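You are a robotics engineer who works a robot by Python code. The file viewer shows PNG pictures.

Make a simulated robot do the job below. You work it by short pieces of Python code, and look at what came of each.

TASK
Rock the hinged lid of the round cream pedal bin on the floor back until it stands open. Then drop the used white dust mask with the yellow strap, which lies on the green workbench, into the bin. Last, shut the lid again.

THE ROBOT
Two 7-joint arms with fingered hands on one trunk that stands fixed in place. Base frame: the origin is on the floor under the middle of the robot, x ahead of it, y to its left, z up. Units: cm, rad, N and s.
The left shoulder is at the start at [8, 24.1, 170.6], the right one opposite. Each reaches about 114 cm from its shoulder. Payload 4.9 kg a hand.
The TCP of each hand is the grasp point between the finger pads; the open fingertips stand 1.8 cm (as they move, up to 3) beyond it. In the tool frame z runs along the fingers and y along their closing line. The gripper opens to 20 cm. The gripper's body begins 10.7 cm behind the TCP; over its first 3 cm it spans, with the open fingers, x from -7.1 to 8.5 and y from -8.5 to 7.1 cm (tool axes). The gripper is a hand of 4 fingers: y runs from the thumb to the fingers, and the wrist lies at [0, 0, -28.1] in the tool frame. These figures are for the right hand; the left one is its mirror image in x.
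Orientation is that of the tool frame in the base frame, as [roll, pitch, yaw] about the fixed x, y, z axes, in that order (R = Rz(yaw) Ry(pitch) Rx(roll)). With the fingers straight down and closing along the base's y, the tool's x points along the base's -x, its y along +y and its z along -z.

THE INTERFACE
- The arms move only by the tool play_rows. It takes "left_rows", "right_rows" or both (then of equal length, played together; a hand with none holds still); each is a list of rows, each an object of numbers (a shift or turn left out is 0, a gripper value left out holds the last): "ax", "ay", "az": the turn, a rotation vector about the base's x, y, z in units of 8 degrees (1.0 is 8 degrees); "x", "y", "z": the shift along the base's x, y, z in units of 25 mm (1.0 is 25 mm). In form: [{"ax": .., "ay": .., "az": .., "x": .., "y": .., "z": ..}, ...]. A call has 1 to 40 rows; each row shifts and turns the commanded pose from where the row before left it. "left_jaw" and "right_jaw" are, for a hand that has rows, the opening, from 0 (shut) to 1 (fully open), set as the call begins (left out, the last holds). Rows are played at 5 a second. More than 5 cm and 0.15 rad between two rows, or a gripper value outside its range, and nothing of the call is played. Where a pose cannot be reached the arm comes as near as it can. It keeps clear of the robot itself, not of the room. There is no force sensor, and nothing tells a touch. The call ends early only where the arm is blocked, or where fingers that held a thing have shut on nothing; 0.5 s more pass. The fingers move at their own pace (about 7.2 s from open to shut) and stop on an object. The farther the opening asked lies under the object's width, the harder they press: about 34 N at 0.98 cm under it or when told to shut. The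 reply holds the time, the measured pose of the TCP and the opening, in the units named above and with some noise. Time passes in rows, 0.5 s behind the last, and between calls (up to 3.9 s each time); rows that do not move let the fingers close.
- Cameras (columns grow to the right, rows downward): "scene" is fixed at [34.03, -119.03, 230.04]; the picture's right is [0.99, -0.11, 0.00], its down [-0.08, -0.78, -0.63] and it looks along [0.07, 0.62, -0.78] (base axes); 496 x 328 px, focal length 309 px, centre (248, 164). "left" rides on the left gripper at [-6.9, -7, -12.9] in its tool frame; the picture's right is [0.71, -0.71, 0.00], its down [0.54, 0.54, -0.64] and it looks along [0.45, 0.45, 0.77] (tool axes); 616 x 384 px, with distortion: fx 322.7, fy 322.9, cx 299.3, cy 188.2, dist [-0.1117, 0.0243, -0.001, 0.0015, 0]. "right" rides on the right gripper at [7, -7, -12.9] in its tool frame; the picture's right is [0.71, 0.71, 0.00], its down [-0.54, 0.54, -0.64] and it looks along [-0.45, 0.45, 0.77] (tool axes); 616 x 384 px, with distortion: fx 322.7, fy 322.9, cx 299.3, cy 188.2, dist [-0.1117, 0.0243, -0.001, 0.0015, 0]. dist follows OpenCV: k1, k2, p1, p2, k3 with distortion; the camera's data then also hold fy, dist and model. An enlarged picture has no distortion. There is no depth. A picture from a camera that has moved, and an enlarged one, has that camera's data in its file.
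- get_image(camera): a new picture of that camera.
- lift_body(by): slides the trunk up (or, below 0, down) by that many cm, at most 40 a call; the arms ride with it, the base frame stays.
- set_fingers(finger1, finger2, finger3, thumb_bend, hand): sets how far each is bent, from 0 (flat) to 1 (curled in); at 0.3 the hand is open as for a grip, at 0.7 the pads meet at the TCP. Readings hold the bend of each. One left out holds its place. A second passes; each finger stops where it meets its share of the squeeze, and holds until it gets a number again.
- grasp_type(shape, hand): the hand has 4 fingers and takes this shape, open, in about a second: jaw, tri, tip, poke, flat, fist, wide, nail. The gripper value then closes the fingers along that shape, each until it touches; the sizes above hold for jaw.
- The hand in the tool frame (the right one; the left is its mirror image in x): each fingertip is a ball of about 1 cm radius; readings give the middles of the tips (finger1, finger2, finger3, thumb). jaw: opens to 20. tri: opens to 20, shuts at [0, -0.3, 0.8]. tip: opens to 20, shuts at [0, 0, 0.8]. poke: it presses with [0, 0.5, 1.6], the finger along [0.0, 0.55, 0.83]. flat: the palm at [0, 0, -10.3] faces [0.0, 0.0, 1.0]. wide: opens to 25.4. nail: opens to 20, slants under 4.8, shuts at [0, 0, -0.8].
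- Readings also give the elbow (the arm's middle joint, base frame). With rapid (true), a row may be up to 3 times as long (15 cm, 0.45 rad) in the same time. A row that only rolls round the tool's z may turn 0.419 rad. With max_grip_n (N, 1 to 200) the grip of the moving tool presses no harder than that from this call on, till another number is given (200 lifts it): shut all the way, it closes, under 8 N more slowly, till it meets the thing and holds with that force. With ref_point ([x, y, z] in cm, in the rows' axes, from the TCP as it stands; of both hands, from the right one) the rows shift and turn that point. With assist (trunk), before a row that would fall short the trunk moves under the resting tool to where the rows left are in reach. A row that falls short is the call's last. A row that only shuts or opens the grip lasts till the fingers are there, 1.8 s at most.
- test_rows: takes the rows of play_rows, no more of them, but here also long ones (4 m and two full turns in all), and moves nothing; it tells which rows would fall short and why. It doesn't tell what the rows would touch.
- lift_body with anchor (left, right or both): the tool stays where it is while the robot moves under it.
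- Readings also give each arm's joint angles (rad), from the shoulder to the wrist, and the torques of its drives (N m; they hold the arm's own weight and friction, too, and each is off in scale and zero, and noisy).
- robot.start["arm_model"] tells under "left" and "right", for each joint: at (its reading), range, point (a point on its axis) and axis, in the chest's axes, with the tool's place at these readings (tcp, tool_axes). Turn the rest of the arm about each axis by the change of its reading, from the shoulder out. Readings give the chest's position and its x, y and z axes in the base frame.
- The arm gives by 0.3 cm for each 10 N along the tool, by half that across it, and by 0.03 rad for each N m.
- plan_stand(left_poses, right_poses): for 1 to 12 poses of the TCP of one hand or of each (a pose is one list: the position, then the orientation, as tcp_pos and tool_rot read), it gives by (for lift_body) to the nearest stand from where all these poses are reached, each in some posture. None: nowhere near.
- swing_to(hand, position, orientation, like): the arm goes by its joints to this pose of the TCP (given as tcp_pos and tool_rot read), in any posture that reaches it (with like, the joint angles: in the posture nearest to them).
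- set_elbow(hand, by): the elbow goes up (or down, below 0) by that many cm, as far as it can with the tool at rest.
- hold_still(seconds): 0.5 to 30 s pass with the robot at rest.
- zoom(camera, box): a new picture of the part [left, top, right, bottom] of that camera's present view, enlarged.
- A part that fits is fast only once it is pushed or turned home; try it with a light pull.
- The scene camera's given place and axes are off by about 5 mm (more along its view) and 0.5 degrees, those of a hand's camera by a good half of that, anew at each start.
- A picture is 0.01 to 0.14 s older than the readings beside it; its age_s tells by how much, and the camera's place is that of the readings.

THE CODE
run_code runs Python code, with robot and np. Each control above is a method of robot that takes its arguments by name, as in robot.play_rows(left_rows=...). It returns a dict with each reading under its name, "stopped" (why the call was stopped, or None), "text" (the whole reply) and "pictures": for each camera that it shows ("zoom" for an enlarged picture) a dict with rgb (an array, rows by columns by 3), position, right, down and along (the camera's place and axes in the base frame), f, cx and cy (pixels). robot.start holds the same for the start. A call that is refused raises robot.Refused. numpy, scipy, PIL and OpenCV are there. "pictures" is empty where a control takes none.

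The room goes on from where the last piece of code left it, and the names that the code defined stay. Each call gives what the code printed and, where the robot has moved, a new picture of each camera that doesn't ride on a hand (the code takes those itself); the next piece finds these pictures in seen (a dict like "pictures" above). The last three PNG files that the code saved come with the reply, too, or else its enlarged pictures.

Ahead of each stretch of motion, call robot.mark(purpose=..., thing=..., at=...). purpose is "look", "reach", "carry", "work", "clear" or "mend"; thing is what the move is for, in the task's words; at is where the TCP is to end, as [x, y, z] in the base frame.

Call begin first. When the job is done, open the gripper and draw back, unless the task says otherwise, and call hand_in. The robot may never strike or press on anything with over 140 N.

Request:
begin()

```text
The code runs in /workdir/runs/start0.
t: 0.0
left_tcp_pos: [58.86, 0.76, 113.73]
left_tool_rot: [3.141, -0.003, 3.141]
left_opening: 19.96
left_shape: jaw
left_bend: [0.3, 0.3, 0.3, 0.3]
left_fingertips: [[-10.97, 0.02, 0.81], [0.09, 11.05, 0.79], [10.99, -0.01, 0.84], [0.01, -11.0, 0.88]]
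left_joint angles: [-0.424, 0.274, -0.007, 1.726, 0.002, -1.997, 2.002]
left_joint torques: [0.92, 22.99, 3.76, 11.35, -0.32, -0.25, 0.03]
left_elbow: [22.57, 17.09, 128.69]
right_tcp_pos: [58.06, -51.69, 109.15]
right_tool_rot: [3.14, -0.002, 3.139]
right_opening: 19.99
right_shape: jaw
right_bend: [0.3, 0.3, 0.3, 0.3]
right_fingertips: [[10.92, 0.01, 0.8], [-0.02, 10.88, 0.79], [-10.92, 0.01, 0.79], [-0.04, -11.01, 0.73]]
right_joint angles: [0.712, 0.281, -0.26, 1.611, 0.075, -1.88, -2.009]
right_joint torques: [-1.01, 24.43, 1.41, 12.89, -0.08, 0.17, 0.06]
right_elbow: [20.68, -33.5, 128.65]
trunk travel left (down, up): [-72.4, 11.6]
chest position: [0.62, -0.27, 170.59]
chest axes: [[1.0, -0.0004, -0.0036], [0.0004, 1.0, 0.0016], [0.0036, -0.0016, 1.0]]
at 0 s; pictures: scene
```

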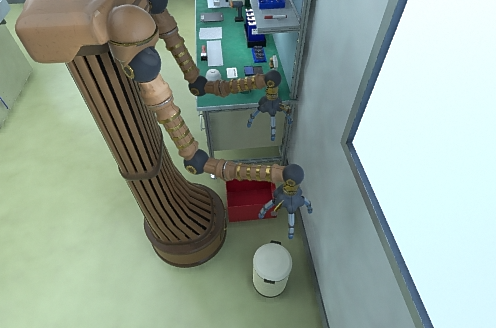

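```python
from PIL import Image
import json
print(robot.start.keys())
print(robot.start['arm_model'])
def save(p,name,scale=1):
    im=Image.fromarray(np.asarray(p['rgb']).astype(np.uint8))
    if scale!=1: im=im.resize((int(im.width*scale),int(im.height*scale)),Image.LANCZOS)
    im.save(name)
z1=robot.zoom(camera='scene',box=[230,225,320,310])['pictures']['zoom']
save(z1,'z1.png')
z2=robot.zoom(camera='scene',box=[185,35,295,125])['pictures']['zoom']
save(z2,'z2.png')
print({k:v for k,v in z1.items() if k!='rgb'}, z1['rgb'].shape)
s=robot.get_image(camera='scene')['pictures']['scene']; save(s,'s.png',2)
```

```text
dict_keys(['stopped', 'text', 't', 'left_tcp_pos', 'left_tool_rot', 'left_opening', 'left_shape', 'left_bend', 'left_fingertips', 'left_joint angles', 'left_joint torques', 'left_elbow', 'right_tcp_pos', 'right_tool_rot', 'right_opening', 'right_shape', 'right_bend', 'right_fingertips', 'right_joint angles', 'right_joint torques', 'right_elbow', 'trunk travel left (down, up)', 'chest position', 'chest axes', 'pictures', 'arm_model'])
{'left': {'at': [-0.42394, 0.27367, -0.0075, 1.72631, 0.00157, -1.99735, 2.00224], 'range': [[-1.8675, 1.8675], [-1.15192, 2.16421], [-2.56563, 2.56563], [0.03491, 2.56563], [-2.86234, 2.86234], [-2.00713, 2.00713], [-3.00197, 3.00197]], 'point': [[7.35, 24.38, 11.03], [7.39, 24.36, 0.0], [10.74, 22.85, -12.9], [22.18, 17.66, -41.87], [34.65, 11.92, -40.08], [57.78, 1.25, -28.3], [57.83, 1.23, -35.3]], 'axis': [[-0.0036, 0.0016, 1.0], [-0.4114, -0.9115, 0.0], [-0.2498, 0.1127, 0.9617], [-0.4179, -0.9085, -0.0021], [-0.8242, 0.3801, -0.4197], [-0.4185, -0.9082, -0.0006], [-0.0061, 0.0021, 1.0]], 'slides': [False, False, False, False, False, False, False], 'tcp': [57.96, 1.19, -56.37], 'tool_axes': [[-1.0, 0.0004, -0.0061], [0.0004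, 1.0, -0.0021], [0.0061, -0.0021, -1.0]]}, 'right': {'at': [0.71209, 0.281, -0.2597, 1.61164, 0.0754, -1.88042, -2.00922], 'range': [[-1.8675, 1.8675], [-1.15192, 2.16421], [-2.56563, 2.56563], [0.03491, 2.56563], [-2.86234, 2.86234], [-2.00713, 2.00713], [-3.00197, 3.00197]], 'point': [[7.35, -23.81, 11.11], [7.39, -23.83, 0.08], [10.25, -26.28, -12.8], [20.53, -33.7, -41.71], [32.93, -39.87, -41.53], [57.08, -51.21, -32.81], [57.12, -51.23, -39.81]], 'axis': [[0.0036, -0.0016, -1.0], [-0.6535, -0.757, -0.0011], [0.2134, -0.1828, -0.9597], [-0.4451, -0.8927, 0.0711], [0.8603, -0.4042, 0.3108], [-0.425, -0.9052, -0.0006], [0.0061, -0.0022, -1.0]], 'slides': [False, False, False, False, False, False, False], 'tcp': [57.25, -51.28, -60.88], 'tool_axes': [[-1.0, 0.0006, -0.0061], [0.0006, 1.0, -0.0022], [0.0061, -0.0022, -1.0]]}}
{'position': array([  34.03, -119.03,  230.04]), 'right': array([ 0.9943, -0.1069,  0.    ]), 'down': array([-0.0834, -0.7761, -0.6251]), 'along': array([ 0.0668,  0.6215, -0.7806]), 'f': 1193.3, 'cx': 143.8, 'cy': -235.4, 'age_s': 0.035} (328, 496, 3)
at 6 s; pictures: z1.png, z2.png, s.png
```

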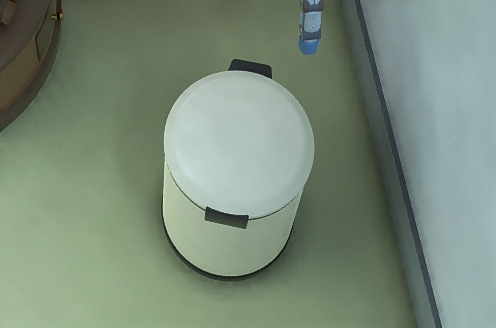

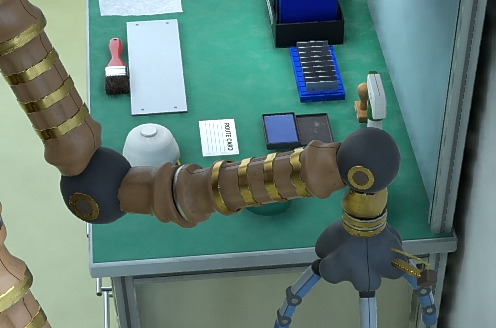

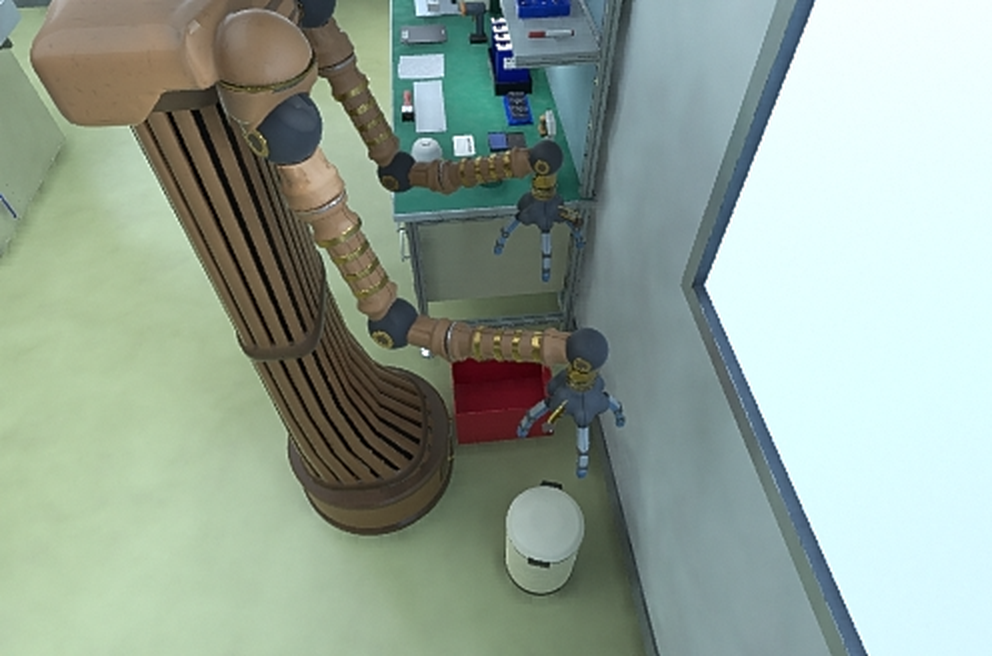

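```python
L0=robot.get_image(camera='left')['pictures']['left']; save(L0,'l.png',2)
R0=robot.get_image(camera='right')['pictures']['right']; save(R0,'r.png',2)
for p in (L0,R0): print({k:v for k,v in p.items() if k!='rgb'})
```

```text
{'position': array([ 65.78,  -6.14, 126.47]), 'right': array([-0.7078, -0.7064,  0.0015]), 'down': array([-0.5392,  0.5415,  0.645 ]), 'along': array([-0.4564,  0.4557, -0.7642]), 'f': 322.7, 'cx': 299.3, 'cy': 188.2, 'fy': 322.9, 'dist': array([-0.1117,  0.0243, -0.001 ,  0.0015,  0.    ]), 'model': 'radial', 'age_s': 0.03}
{'position': array([ 51.18, -58.56, 121.9 ]), 'right': array([-7.065e-01,  7.078e-01,  2.000e-04]), 'down': array([0.5422, 0.541 , 0.6429]), 'along': array([ 0.455 ,  0.4543, -0.7659]), 'f': 322.7, 'cx': 299.3, 'cy': 188.2, 'fy': 322.9, 'dist': array([-0.1117,  0.0243, -0.001 ,  0.0015,  0.    ]), 'model': 'radial', 'age_s': 0.037}
at 8 s; pictures: l.png, r.png
```

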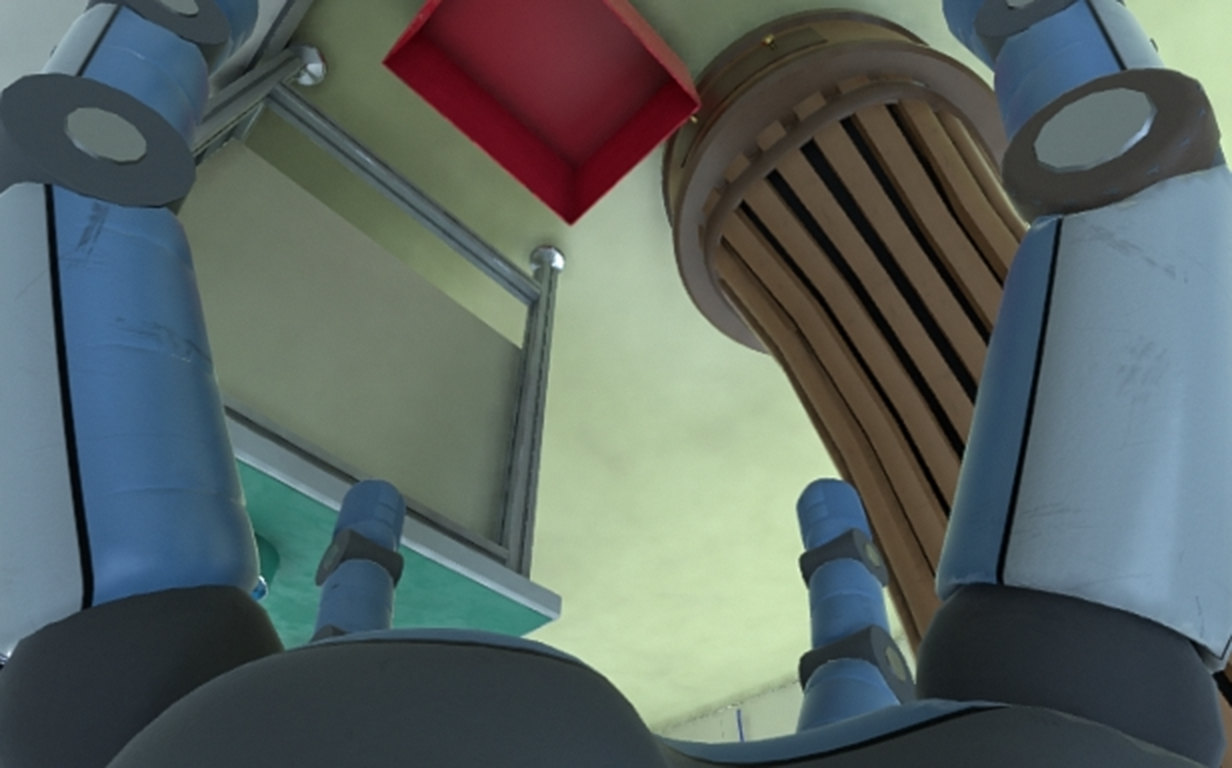

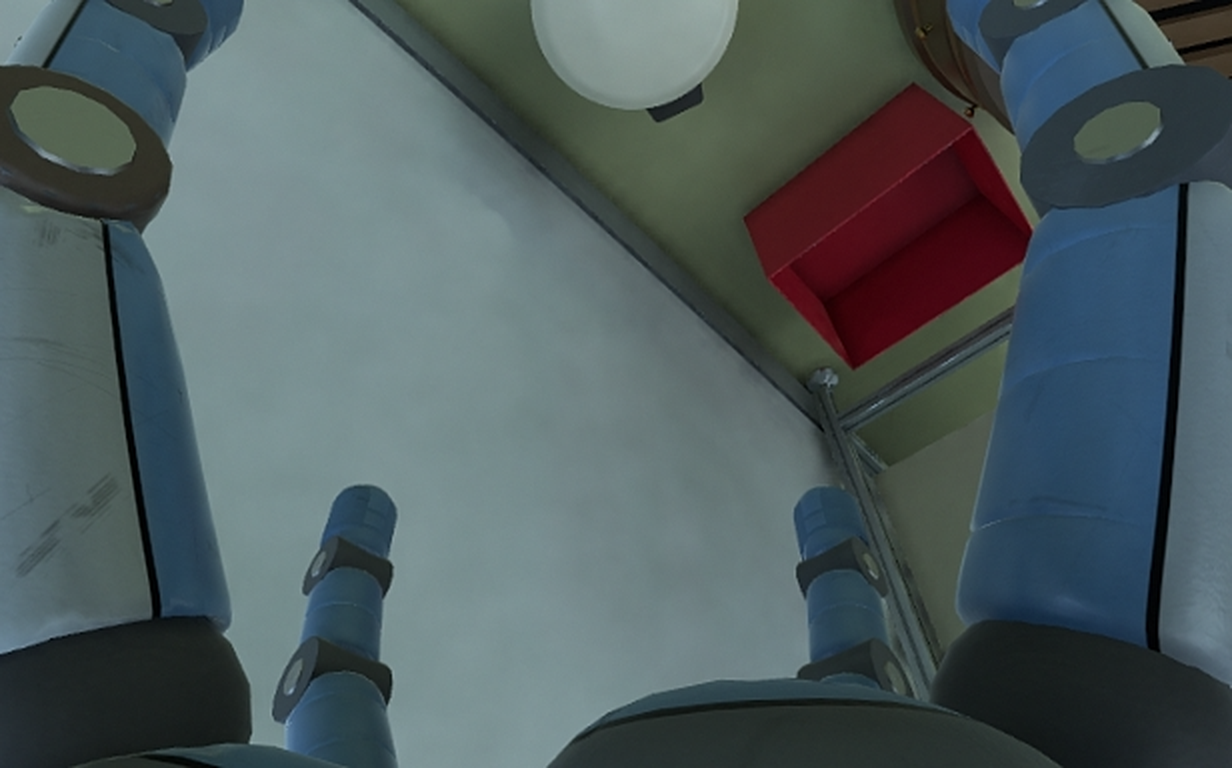

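```python
import cv2
from scipy.spatial.transform import Rotation as Rot
def ray(p,u,v):
    if 'dist' in p and p.get('dist') is not None:
        K=np.array([[p['f'],0,p['cx']],[0,p.get('fy',p['f']),p['cy']],[0,0,1]])
        x,y=cv2.undistortPoints(np.array([[[u,v]]],float),K,np.array(p['dist'],float))[0,0]
    else:
        x=(u-p['cx'])/p['f']; y=(v-p['cy'])/p['f']
    d=np.array(p['along'])+x*np.array(p['right'])+y*np.array(p['down'])
    return np.array(p['position'],float), d/np.linalg.norm(d)
def onz(p,u,v,z):
    o,d=ray(p,u,v); return o+d*(z-o[2])/d[2]
def proj(p,P):
    P=np.atleast_2d(P)-p['position']
    c=np.stack([P@p['right'],P@p['down'],P@p['along']],1)
    if 'dist' in p and p.get('dist') is not None:
        K=np.array([[p['f'],0,p['cx']],[0,p.get('fy',p['f']),p['cy']],[0,0,1]])
        return cv2.projectPoints(c,np.zeros(3),np.zeros(3),K,np.array(p['dist'],float))[0][:,0]
    return np.stack([p['cx']+p['f']*c[:,0]/c[:,2],p['cy']+p['f']*c[:,1]/c[:,2]],1)
def tri(*obs):
    A=np.zeros((3,3));b=np.zeros(3);rs=[ray(*o) for o in obs]
    for o,d in rs:
        M=np.eye(3)-np.outer(d,d);A+=M;b+=M@o
    P=np.linalg.solve(A,b)
    return P,[round(float(np.linalg.norm(np.cross(P-o,d))),2) for o,d in rs]
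def Z(cam,box,name,scale=2):
    p=robot.zoom(camera=cam,box=box)['pictures']['zoom']; save(p,name,scale); return p
zs=Z('scene',[232,238,312,298],'a.png',2.5)
zr=Z('right',[250,0,390,80],'b.png',2)
zm=Z('scene',[190,55,250,95],'c.png',2.5)
for p in (zs,zr,zm): print({k:v for k,v in p.items() if k!='rgb'},p['rgb'].shape)
```

```text
{'position': array([  34.03, -119.03,  230.04]), 'right': array([ 0.9943, -0.1069,  0.    ]), 'down': array([-0.0834, -0.7761, -0.6251]), 'along': array([ 0.0668,  0.6215, -0.7806]), 'f': 1690.6, 'cx': 116.8, 'cy': -404.5, 'age_s': 0.024} (328, 496, 3)
{'position': array([ 51.18, -58.56, 121.9 ]), 'right': array([-7.065e-01,  7.079e-01,  3.000e-04]), 'down': array([0.5423, 0.541 , 0.6429]), 'along': array([ 0.4549,  0.4542, -0.766 ]), 'f': 1359.7, 'cx': 217.0, 'cy': 837.2, 'age_s': 0.047} (385, 616, 3)
{'position': array([  34.03, -119.03,  230.04]), 'right': array([ 0.9943, -0.1069,  0.    ]), 'down': array([-0.0834, -0.7761, -0.6251]), 'along': array([ 0.0668,  0.6215, -0.7806]), 'f': 2535.8, 'cx': 477.6, 'cy': 893.8, 'age_s': 0.033} (328, 496, 3)
at 13 s; pictures: a.png, b.png, c.png
```

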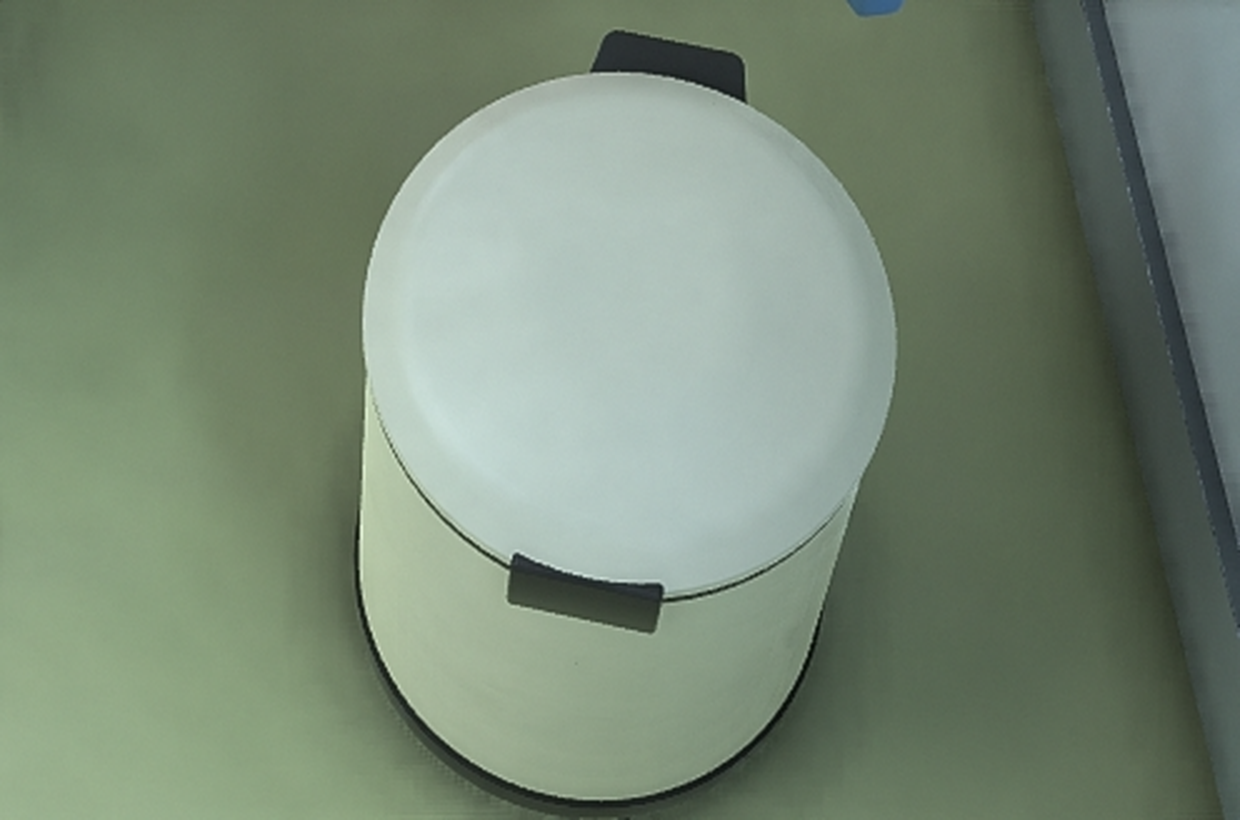

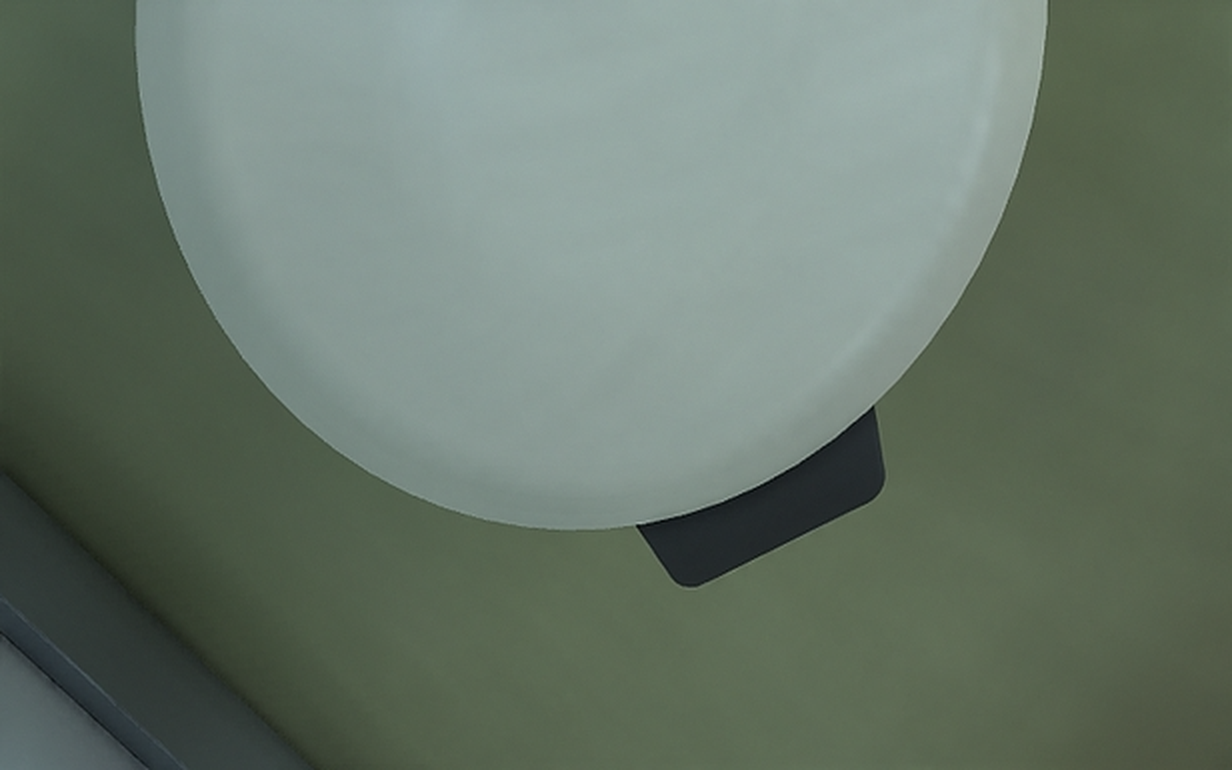

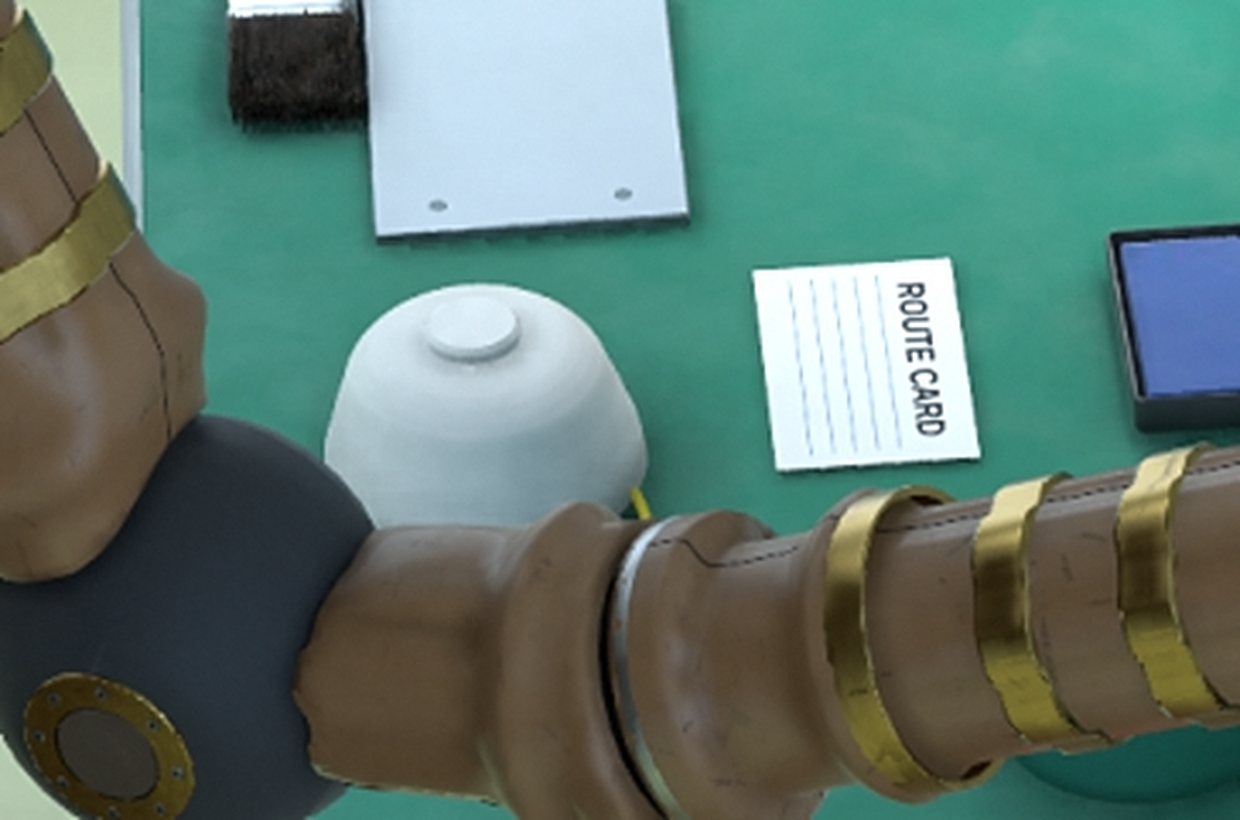

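```python
def sc(u,v,s): return ((u+.5)/s-.5,(v+.5)/s-.5)
# tab corners (virtual)
print(tri((zs,*sc(607,28,2.5)),(zr,*sc(888,493,2))))
print(tri((zs,*sc(745,54,2.5)),(zr,*sc(682,594,2))))
print(tri((zs,*sc(590,72,2.5)),(zr,*sc(874,405,2))))
print(tri((zs,*sc(746,102,2.5)),(zr,*sc(636,525,2))))
from scipy.optimize import least_squares
ps=[(363,320),(375,245),(420,158),(500,96),(590,72),(746,102),(820,167),(875,255),(896,340),(885,425),(860,480)]
pr=[(135,30),(150,165),(200,295),(290,410),(400,485),(570,530),(636,525),(874,405),(960,300),(1020,165),(1047,10)]
def res(x):
    r=[]
    for p,pts,s in ((zs,ps,2.5),(zr,pr,2)):
        for u,v in pts:
            P=onz(p,*sc(u,v,s),x[2]); r.append(np.hypot(P[0]-x[0],P[1]-x[1])-x[3])
    return r
f=least_squares(res,[55,-50,30,12]); print(f.x,np.round(f.fun,2))
zl=f.x[2]
for u,v in [(513,553),(663,585),(508,601),(655,633)]: print(onz(zs,*sc(u,v,2.5),zl))
# base of the bin
pb=[(355,560),(372,640),(420,715),(500,780),(600,806),(700,783),(770,725),(820,635)]
for zz in (0,1,2,3):
    Q=np.array([onz(zs,*sc(u,v,2.5),zz) for u,v in pb])
    g=least_squares(lambda x:np.hypot(Q[:,0]-x[0],Q[:,1]-x[1])-x[2],[55,-50,12]); print(zz,g.x,np.round(g.fun,2))
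# wall
for u,v in [(1032,30),(1195,815)]: print('wall',onz(zs,*sc(u,v,2.5),0))
for u,v in [(380,0),(805,385)]: print('wall',onz(R0,*sc(u,v,2),0))
# bench corner
print('bench',tri((L0,*sc(560,597,2)),(z2,91,277)),tri((L0,*sc(558,620,2)),(z2,90,265)))
print('red',tri((L0,*sc(570,225,2)),(s,*sc(453,361,2))), tri((L0,*sc(385,62,2)),(R0,*sc(855,368,2))),tri((L0,*sc(700,103,2)),(R0,*sc(972,126,2))))
```

```text
(array([ 59.63605151, -29.7289332 ,  32.64720391]), [0.21, 0.21])
(array([ 65.92066027, -32.67018091,  34.70939041]), [0.2, 0.2])
(array([ 58.2858607 , -32.31262483,  33.47580552]), [0.15, 0.15])
(array([ 65.45435035, -35.36220107,  35.20041096]), [0.2, 0.2])
[ 57.97176119 -45.55012244  34.98372455  12.64891626] [-0.01 -0.05  0.07  0.06 -0.04 -0.05 -0.42 -0.39 -0.17 -0.08 -0.01  0.04
  0.16  0.21  0.17  0.11  0.21  0.19  0.1   0.06 -0.05 -0.12]
[ 50.94831243 -55.64063271  34.98372455]
[ 57.51931993 -57.79118905  34.98372455]
[ 50.42394844 -57.74535936  34.98372455]
[ 56.81733062 -59.85681237  34.98372455]
0 [ 58.15339498 -44.92524941  12.63510955] [ 0.09 -0.   -0.17 -0.    0.13  0.07 -0.12  0.01]
1 [ 58.04852889 -45.24738796  12.58018384] [ 0.08 -0.   -0.17 -0.    0.13  0.07 -0.12  0.01]
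2 [ 57.9436628  -45.5695265   12.52525814] [ 0.08 -0.   -0.17 -0.    0.13  0.07 -0.12  0.01]
3 [ 57.83879671 -45.89166504  12.47033243] [ 0.08 -0.   -0.17 -0.    0.13  0.07 -0.12  0.01]
wall [ 88.23078615 -17.67389703   0.        ]
wall [ 87.24567505 -61.34037539   0.        ]
wall [ 90.58961866 -72.3507556    0.        ]
wall [88.87477522 52.34512155  0.        ]
bench (array([15.65655224, 51.36346156, 81.27480846]), [0.11, 0.11]) (array([15.8943564 , 51.17920571, 84.6449276 ]), [0.02, 0.02])
red (array([31.34795576, 35.79426897, 17.36444381]), [1.1, 1.1]) (array([71.61625473, 33.64021421, 24.33579702]), [0.08, 0.08]) (array([32.66791919,  4.55612465, 23.95651479]), [0.13, 0.13])
at 13 s; pictures: none, as the robot has not moved
```

```python
zb=Z('scene',[190,0,310,115],'a.png',2.5)
zl2=Z('left',[100,190,300,330],'b.png',2)
def ony(p,u,v,y):
    o,d=ray(p,u,v); return o+d*(y-o[1])/d[1]
for y in (52,56,60): print('shelf',ony(s,*sc(515,64,2),y),ony(s,*sc(597,60,2),y))
for u,v in [(324,455),(648,462)]: print('mask side',onz(zm,*sc(u,v,2.5),85.0))
for z in (89,90,91,92): print('valve',onz(zm,*sc(472,323,2.5),z), onz(zm,*sc(427,323,2.5),z),onz(zm,*sc(518,323,2.5),z))
for u,v in [(376,243),(690,222),(753,270),(778,471),(981,458)]: print('plate/card',onz(zm,*sc(u,v,2.5),84.6))
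print('post',onz(s,*sc(587,200,2),84.6))
```

```text
shelf [ 57.82689338  52.         137.66621085] [ 82.1171119   52.         137.50242106]
shelf [ 58.38344822  56.         135.50579948] [ 83.24175931  56.         135.33817903]
shelf [ 58.94000305  60.         133.34538811] [ 84.36640673  60.         133.17393699]
mask side [22.91938503 85.71406831 85.        ]
mask side [35.0774987  83.96741886 85.        ]
valve [28.93179853 87.69969869 89.        ] [27.25043013 87.88046735 89.        ] [30.65053068 87.51491294 89.        ]
valve [28.96794573 86.23394643 90.        ] [27.29849855 86.41343341 90.        ] [30.67449175 86.05047085 90.        ]
valve [29.00409294 84.76819417 91.        ] [27.34656697 84.94639946 91.        ] [30.69845282 84.58602875 91.        ]
valve [29.04024014 83.30244191 92.        ] [27.39463539 83.47936552 92.        ] [30.72241389 83.12158666 92.        ]
plate/card [25.21502322 99.86918712 84.6       ]
plate/card [37.55790711 99.96728143 84.6       ]
plate/card [39.82191389 96.48124977 84.6       ]
plate/card [39.9387901  83.43976525 84.6       ]
plate/card [47.64186297 83.42844793 84.6       ]
post [85.35723084 52.43043159 84.6       ]
at 19 s; pictures: a.png, b.png
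```

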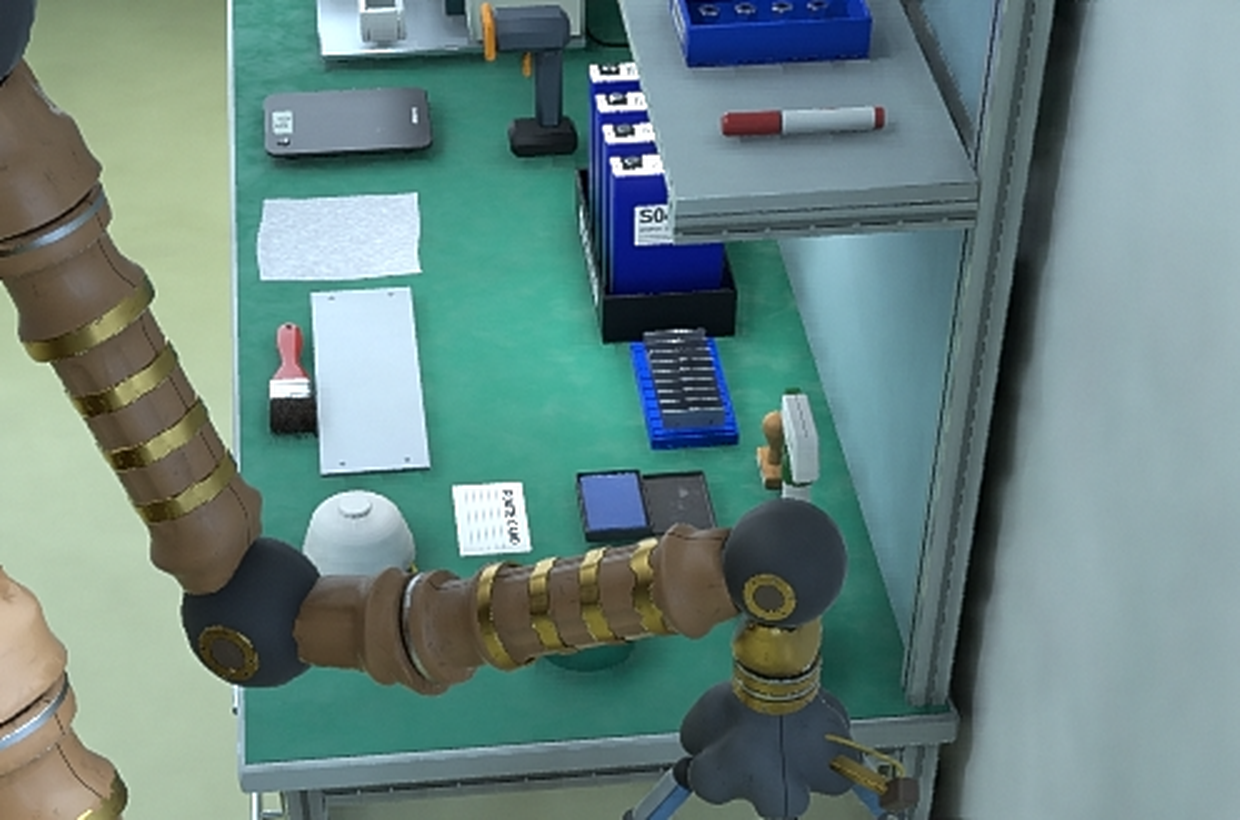

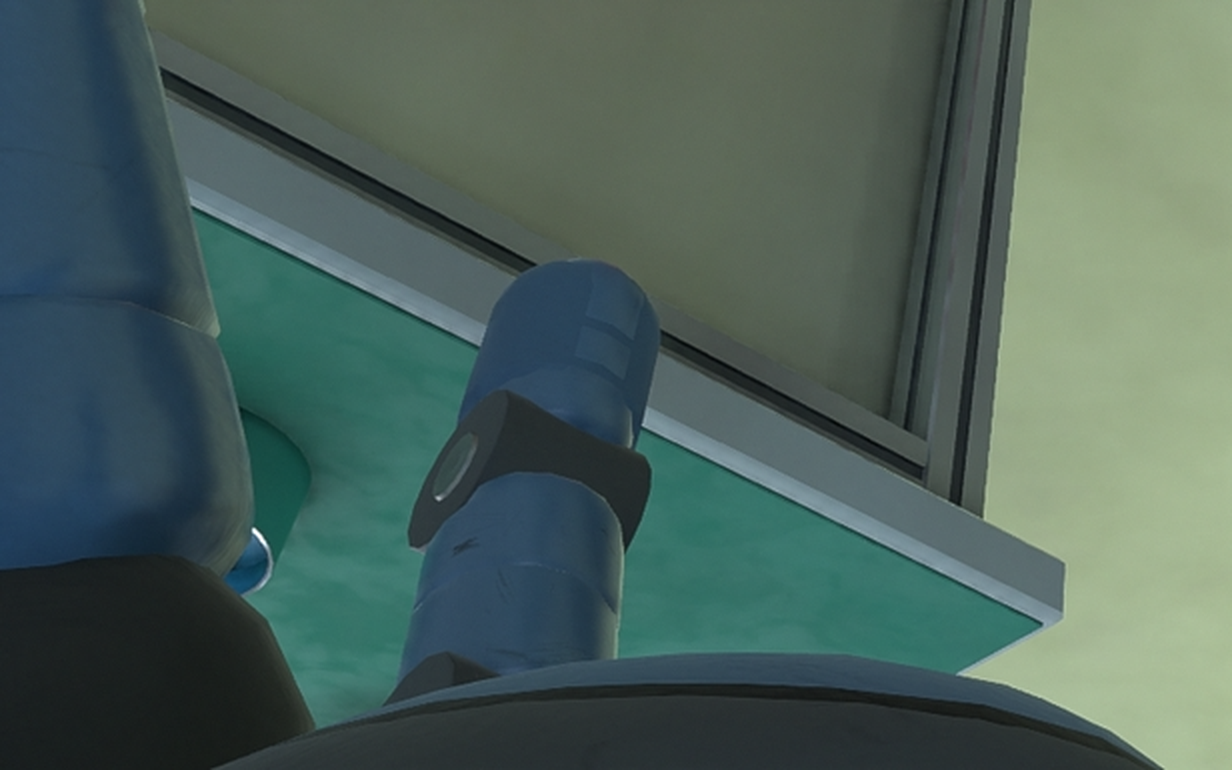

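```python
from scipy.spatial.transform import Slerp
st=dict(robot.start)
def upd(r):
    for k,v in r.items():
        if k not in('pictures',): st[k]=v
    return r
def pose(h): return np.array(st[h+'_tcp_pos'],float), Rot.from_euler('xyz',st[h+'_tool_rot'])
def rows_of(poses):
    out=[]
    for (p0,R0_),(p1,R1_) in zip(poses[:-1],poses[1:]):
        d=(p1-p0)/2.5; a=(R1_*R0_.inv()).as_rotvec()/np.radians(8)
        out.append(dict(x=float(d[0]),y=float(d[1]),z=float(d[2]),ax=float(a[0]),ay=float(a[1]),az=float(a[2])))
    return out
def dense(way,n=40):
    out=[way[0]]
    for (p0,Ra),(p1,Rb) in zip(way[:-1],way[1:]):
        w=(Rb*Ra.inv()).as_rotvec()
        for t in np.linspace(0,1,n+1)[1:]: out.append((p0+(p1-p0)*t,Rot.from_rotvec(w*t)*Ra))
    return out
def bez(ctrl,Ra,Rb,n=100,rend=1.0):
    out=[];w=(Rb*Ra.inv()).as_rotvec()
    for t in np.linspace(0,1,n+1):
        c=np.array(ctrl,float)
        while len(c)>1: c=c[:-1]*(1-t)+c[1:]*t
        out.append((c[0],Rot.from_rotvec(w*min(1,t/rend))*Ra))
    return out
def timed(D,v=4.0,w=0.12,ramp=3):
    c=[0]
    for (p0,Ra),(p1,Rb) in zip(D[:-1],D[1:]): c.append(c[-1]+max(np.linalg.norm(p1-p0)/v,(Rb*Ra.inv()).magnitude()/w,1e-9))
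    c=np.array(c); n=1
    while True:
        sp=np.array([min(1,(i+.7)/ramp,(n-i-.3)/ramp) for i in range(n)])
        if sp.sum()>=c[-1]: break
        n+=1
    u=np.clip(np.r_[0,np.cumsum(sp)]/sp.sum()*c[-1],0,c[-1])
    P=np.array([d[0] for d in D]); S=Slerp(c,Rot.concatenate([d[1] for d in D]))
    return [(np.array([np.interp(x,c,P[:,k]) for k in range(3)]),S(x)) for x in u]
def show(h):
    print('t',st['t'],'stopped',st.get('stopped'),'chest',st['chest position'])
    for k in('tcp_pos','tool_rot','opening','bend','fingertips','joint angles','joint torques','elbow'): print(' ',h,k,np.round(np.array(st[h+'_'+k],float),3).tolist())
AM=robot.start['arm_model']
def fk(h,q,chest):
    m=AM[h]; R=np.eye(3); t=np.zeros(3); pts=[]
    for i in range(7):
        p=np.array(m['point'][i]); a=np.array(m['axis'][i]); a=a/np.linalg.norm(a)
        pts.append(R@p+t)
        Ri=Rot.from_rotvec(a*(q[i]-m['at'][i])).as_matrix()
        t=t+R@(p-Ri@p); R=R@Ri
    C=np.array(robot.start['chest axes']).T
    return C@(R@np.array(m['tcp'])+t)+chest, Rot.from_matrix(C@R@np.array(m['tool_axes']).T), np.array(pts)@C.T+chest
def ik(h,p,R,q0,chest,reg=0.05):
    rg=np.array(AM[h]['range'])
    def f(q):
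        a,b,_=fk(h,q,chest); return np.r_[(a-p),(b*R.inv()).as_rotvec()*30,reg*(q-q0)]
    r=least_squares(f,np.clip(q0,rg[:,0]+1e-3,rg[:,1]-1e-3),bounds=(rg[:,0],rg[:,1]))
    return r.x,np.linalg.norm(r.fun[:6])
print(fk('left',st['left_joint angles'],np.array(st['chest position']))[0])
Rdown=Rot.from_euler('xyz',[np.pi,0,np.pi])
def Rz(deg): return Rot.from_euler('z',deg,degrees=True)
p0,Rl=pose('left')
T1=timed(bez([p0,[42,38,109],[30,80,106]],Rl,Rz(45)*Rdown),v=4.5)
print(len(T1)); print(robot.test_rows(left_rows=rows_of(T1))['text'])
def frame(z,y):
    z=np.array(z,float);z/=np.linalg.norm(z);y=np.array(y,float);y=y-z*(y@z);y/=np.linalg.norm(y)
    return Rot.from_matrix(np.stack([np.cross(y,z),y,z],1))
def P6(p,R): return [float(x) for x in list(p)+list(R.as_euler('xyz'))]
for tilt in (10,20,30,40):
    Rt=Rot.from_rotvec(np.radians(tilt)*np.array([-0.81,-0.59,0]))*Rz(-45)*Rdown
    print(tilt,np.round(Rt.apply([0,0,1]),2),robot.plan_stand(left_poses=[P6([57,-43,38],Rt)])['text'])
```

```text
[ 58.40135031   0.98139807 114.01940886]
23
every row is in reach
left fingertips at the last pose, as now bent (base frame): [[37.5, 88.0, 105.4], [22.0, 88.0, 105.3], [22.0, 72.4, 105.3], [37.5, 72.4, 105.3]]
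10 [ 0.1  -0.14 -0.98] by: None
20 [ 0.2  -0.28 -0.94] by: -70.0
30 [ 0.29 -0.4  -0.87] by: -70.0
40 [ 0.38 -0.52 -0.77] by: -70.0
at 25 s; pictures: scene
```

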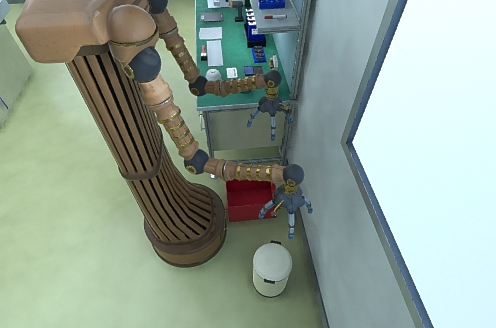

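```python
robot.mark(purpose='reach',thing='used white dust mask with the yellow strap',at=[29,85,87])
r=upd(robot.play_rows(left_rows=rows_of(T1),left_jaw=0.85)); show('left')
L1=robot.get_image(camera='left')['pictures']['left']; save(L1,'l.png',2)
zm1=Z('scene',[185,58,245,98],'c.png',2.5)
```

```text
t 33.7 stopped None chest [0.29, 0.18, 170.59]
  left tcp_pos [29.85, 80.47, 106.02]
  left tool_rot [3.141, 0.004, -2.354]
  left opening 16.76
  left bend [0.36, 0.36, 0.36, 0.37]
  left fingertips [[-9.39, -0.04, 0.81], [-0.02, 9.46, 0.83], [9.41, 0.07, 0.73], [0.04, -9.53, 0.83]]
  left joint angles [-1.103, -0.778, 1.646, 1.442, 0.777, -1.525, 1.745]
  left joint torques [1.17, -22.31, 13.96, 8.41, -0.3, -0.25, 0.08]
  left elbow [-2.69, 54.3, 138.9]
at 35 s; pictures: scene, l.png, c.png
```

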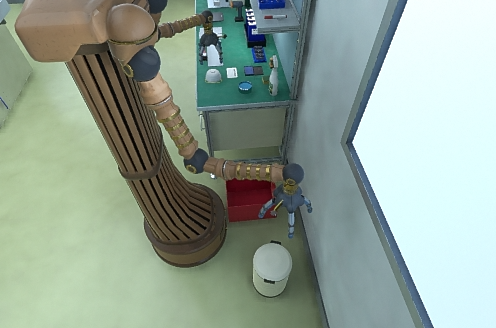

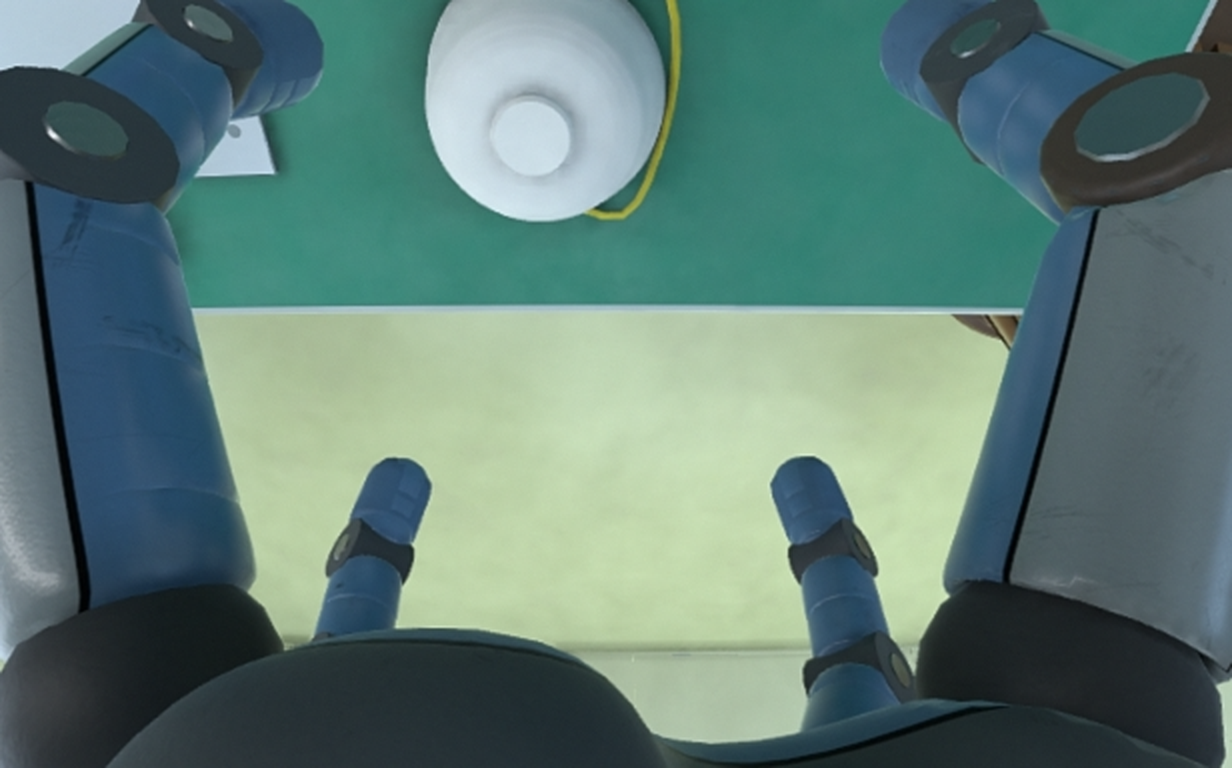

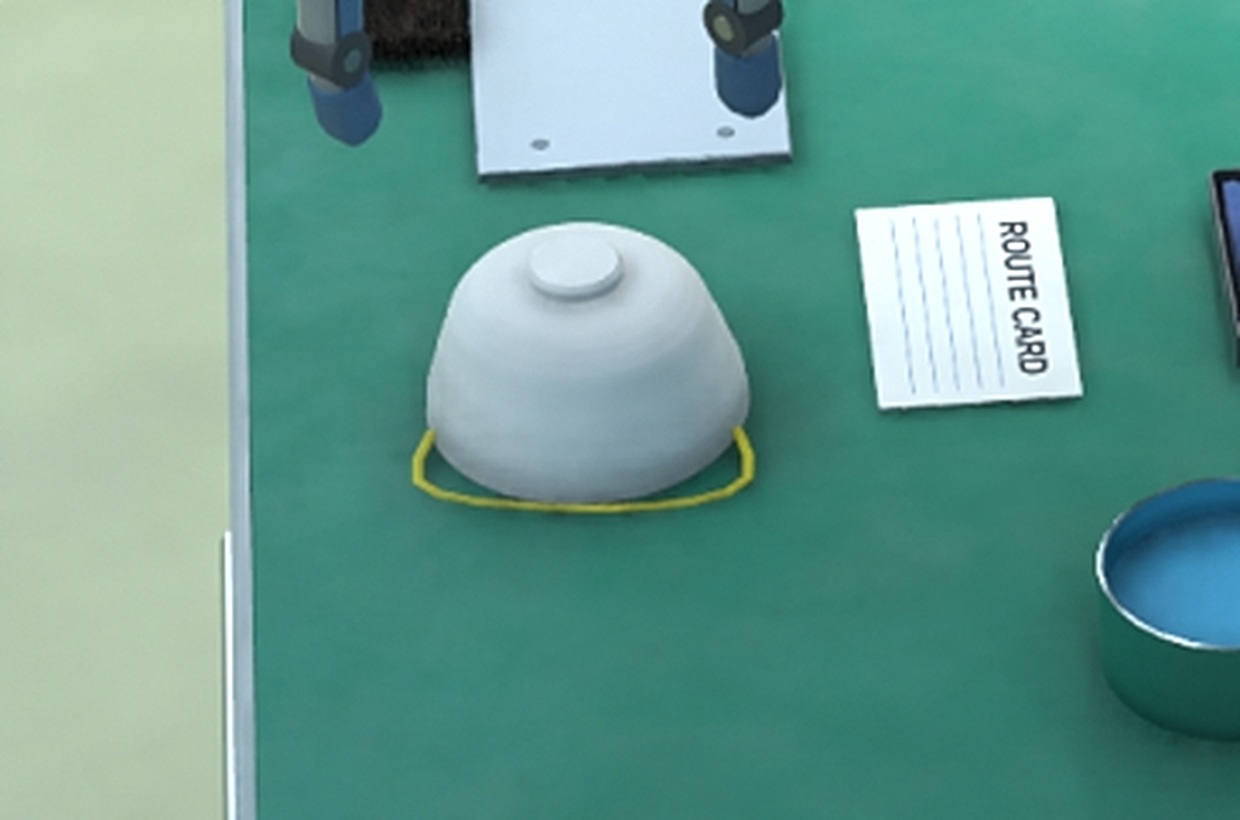

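```python
print('valve',tri((L1,*sc(530,136,2)),(zm1,*sc(575,262,2.5))))
print('plate corner',tri((L1,*sc(276,174,2)),(zm1,*sc(479,175,2.5))))
print('plate hole',tri((L1,*sc(234,131,2)),(zm1,*sc(540,144,2.5))))
print('strap',tri((L1,*sc(624,215,2)),(zm1,*sc(418,479,2.5))))
for u,v in [(250,308),(600,306),(1000,308)]: print('edge',onz(L1,*sc(u,v,2),84.6))
for u,v in [(245,100),(252,500),(258,800)]: print('edge s',onz(zm1,*sc(u,v,2.5),84.6))
for u,v in [(426,100),(665,90),(450,0),(628,0),(678,50),(650,180)]: print('mask L',onz(L1,*sc(u,v,2),85))
for u,v in [(427,400),(749,395),(590,503),(418,470),(748,465),(590,509)]: print('mask s',onz(zm1,*sc(u,v,2.5),85))
# scene camera check on known fingertips
p,R=pose('left'); tips=p+R.apply(np.array(st['left_fingertips'])); print(tips, (proj(zm1,tips)+.5)*2.5, (proj(L1,tips)+.5)*2)
```

```text
valve (array([29.51431715, 83.67531785, 91.47537323]), [0.51, 0.51])
plate corner (array([25.64595204, 98.818051  , 85.30350323]), [0.42, 0.42])
plate hole (array([ 28.15280814, 100.40022925,  85.46750404]), [0.47, 0.47])
strap (array([22.97863474, 79.29367949, 85.55935068]), [0.49, 0.49])
edge [ 16.6749603  103.60250799  84.6       ]
edge [16.75223448 80.50060638 84.6       ]
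edge [16.90827442 54.06454027 84.6       ]
edge s [ 16.11744999 106.4353567   84.6       ]
edge s [16.28126208 80.39091756 84.6       ]
edge s [16.41749533 62.9445768  84.6       ]
mask L [29.76766365 89.54075461 85.        ]
mask L [30.20408423 77.25381425 85.        ]
mask L [34.47887742 87.71001862 85.        ]
mask L [34.40191171 79.25507214 85.        ]
mask L [32.15364714 76.73052006 85.        ]
mask L [25.34619368 77.78027947 85.        ]
mask s [22.92944392 85.3048499  85.        ]
mask s [35.03939615 84.31674953 85.        ]
mask s [28.81423193 78.31814446 85.        ]
mask s [22.50227941 81.00957568 85.        ]
mask s [34.77264396 79.99719302 85.        ]
mask s [28.80066589 77.95591953 85.        ]
[[ 36.505385    87.09864695 105.24754282]
 [ 23.16219667  87.16139036 105.19569324]
 [ 23.16294371  73.85335584 105.25240755]
 [ 36.57728614  73.7204476  105.18419884]] [[ 747.92467733 -134.02875891]
 [ 371.73472077 -111.44954076]
 [ 377.84616059  102.09636704]
 [ 770.81880814   81.98773199]] [[281.25903699  61.02530376]
 [400.01777367 490.16106102]
 [801.60469216 493.00710577]
 [934.66316231  58.48167816]]
at 35 s; pictures: none, as the robot has not moved
```

```python
p0,Rl=pose('left')
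G=np.array([29.9,83.5,87.6]); RG=Rz(45)*Rdown
T=timed(bez([p0,[29.9,83.5,100],G],Rl,RG),v=3.0,ramp=3)
robot.mark(purpose='reach',thing='used white dust mask with the yellow strap',at=G.tolist())
r=upd(robot.play_rows(left_rows=rows_of(T))); show('left')
L2=robot.get_image(camera='left')['pictures']['left']; save(L2,'l.png',2)
zm2=Z('scene',[185,52,245,92],'c.png',2.5)
```

```text
t 38.0 stopped None chest [0.39, 0.09, 170.59]
  left tcp_pos [29.81, 83.34, 87.78]
  left tool_rot [3.138, 0.001, -2.361]
  left opening 16.76
  left bend [0.36, 0.36, 0.36, 0.37]
  left fingertips [[-9.53, 0.01, 0.79], [-0.04, 9.46, 0.75], [9.49, 0.03, 0.73], [0.04, -9.53, 0.83]]
  left joint angles [-1.457, -0.74, 1.738, 0.73, 0.855, -1.073, 1.513]
  left joint torques [1.36, -24.89, 9.76, 5.31, -0.4, -0.01, 0.04]
  left elbow [8.78, 54.94, 138.04]
at 40 s; pictures: scene, l.png, c.png
```

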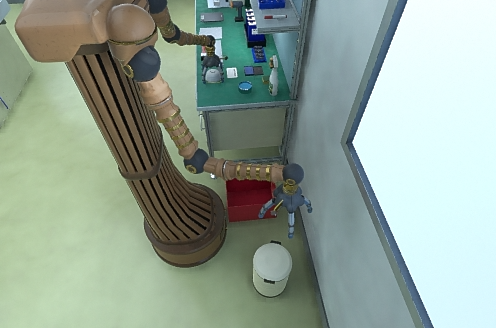

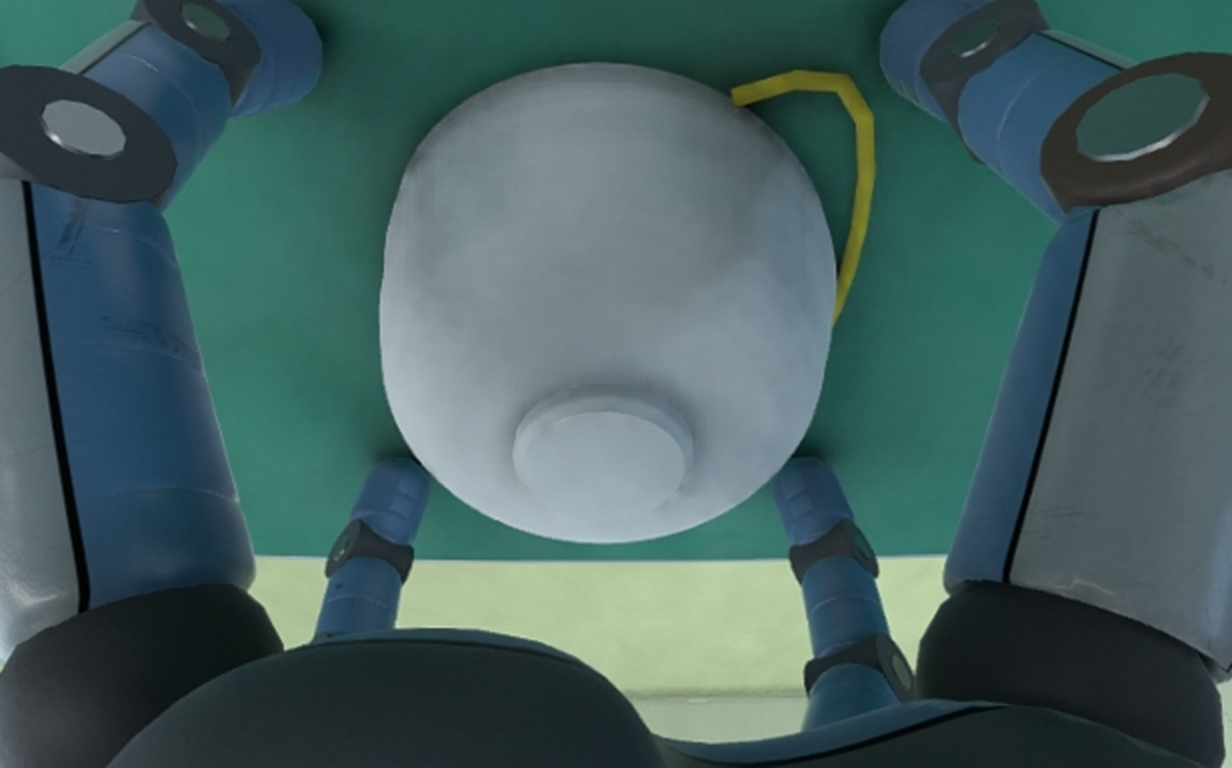

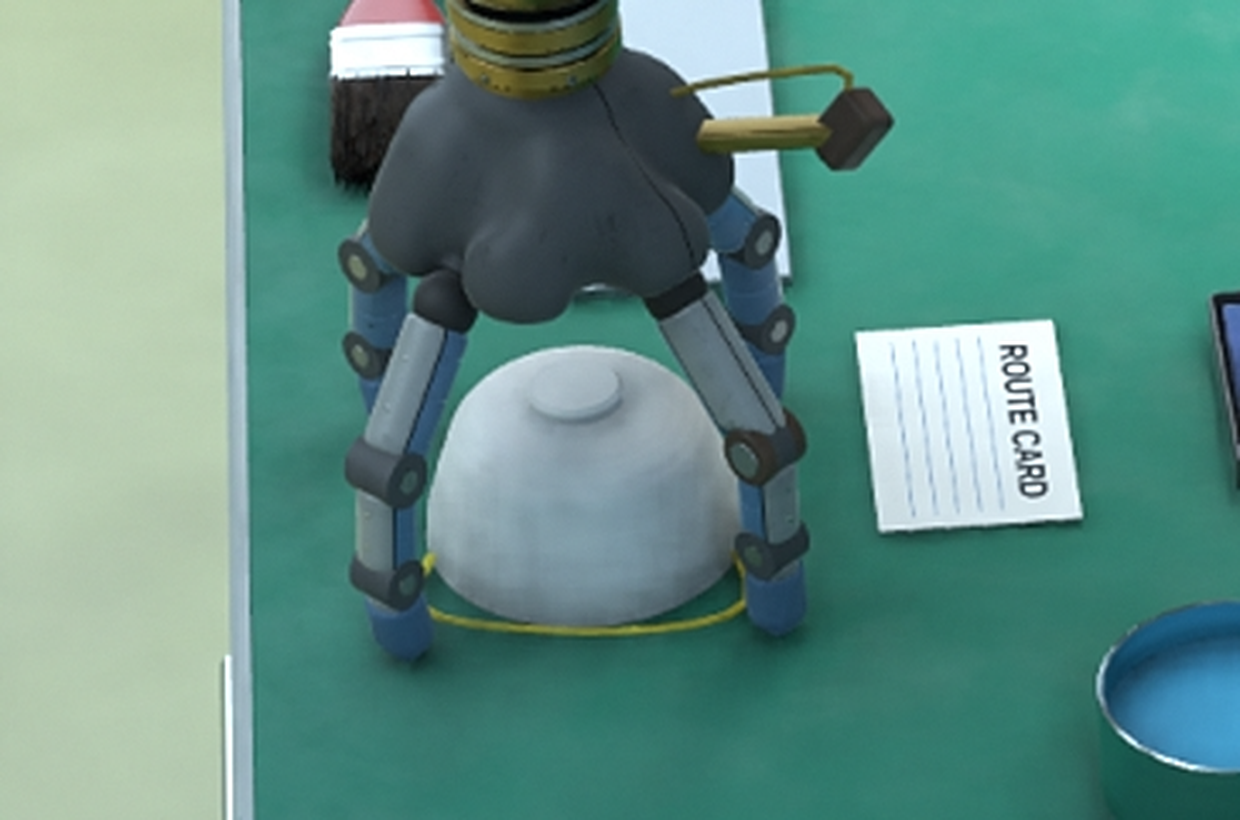

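```python
print('valve',tri((L1,*sc(530,136,2)),(L2,*sc(600,463,2))))
for z in (84.5,85,85.5,86): print(z,onz(L2,*sc(600,560,2),z),onz(L1,*sc(550,306,2),z),onz(zl2,*sc(1043,626,2),z))
```

```text
valve (array([30.22515799, 83.44243664, 91.96836315]), [0.05, 0.05])
84.5 [15.83704383 83.41741811 84.5       ] [16.67715232 83.69433112 84.5       ] [16.07128914 51.88548162 84.5       ]
85 [16.57904122 83.41594183 85.        ] [17.00912517 83.64873467 85.        ] [16.66348251 51.19420831 85.        ]
85.5 [17.32103861 83.41446555 85.5       ] [17.34109802 83.60313822 85.5       ] [17.25567587 50.502935   85.5       ]
86 [18.063036   83.41298927 86.        ] [17.67307087 83.55754177 86.        ] [17.84786923 49.81166169 86.        ]
at 40 s; pictures: none, as the robot has not moved
```

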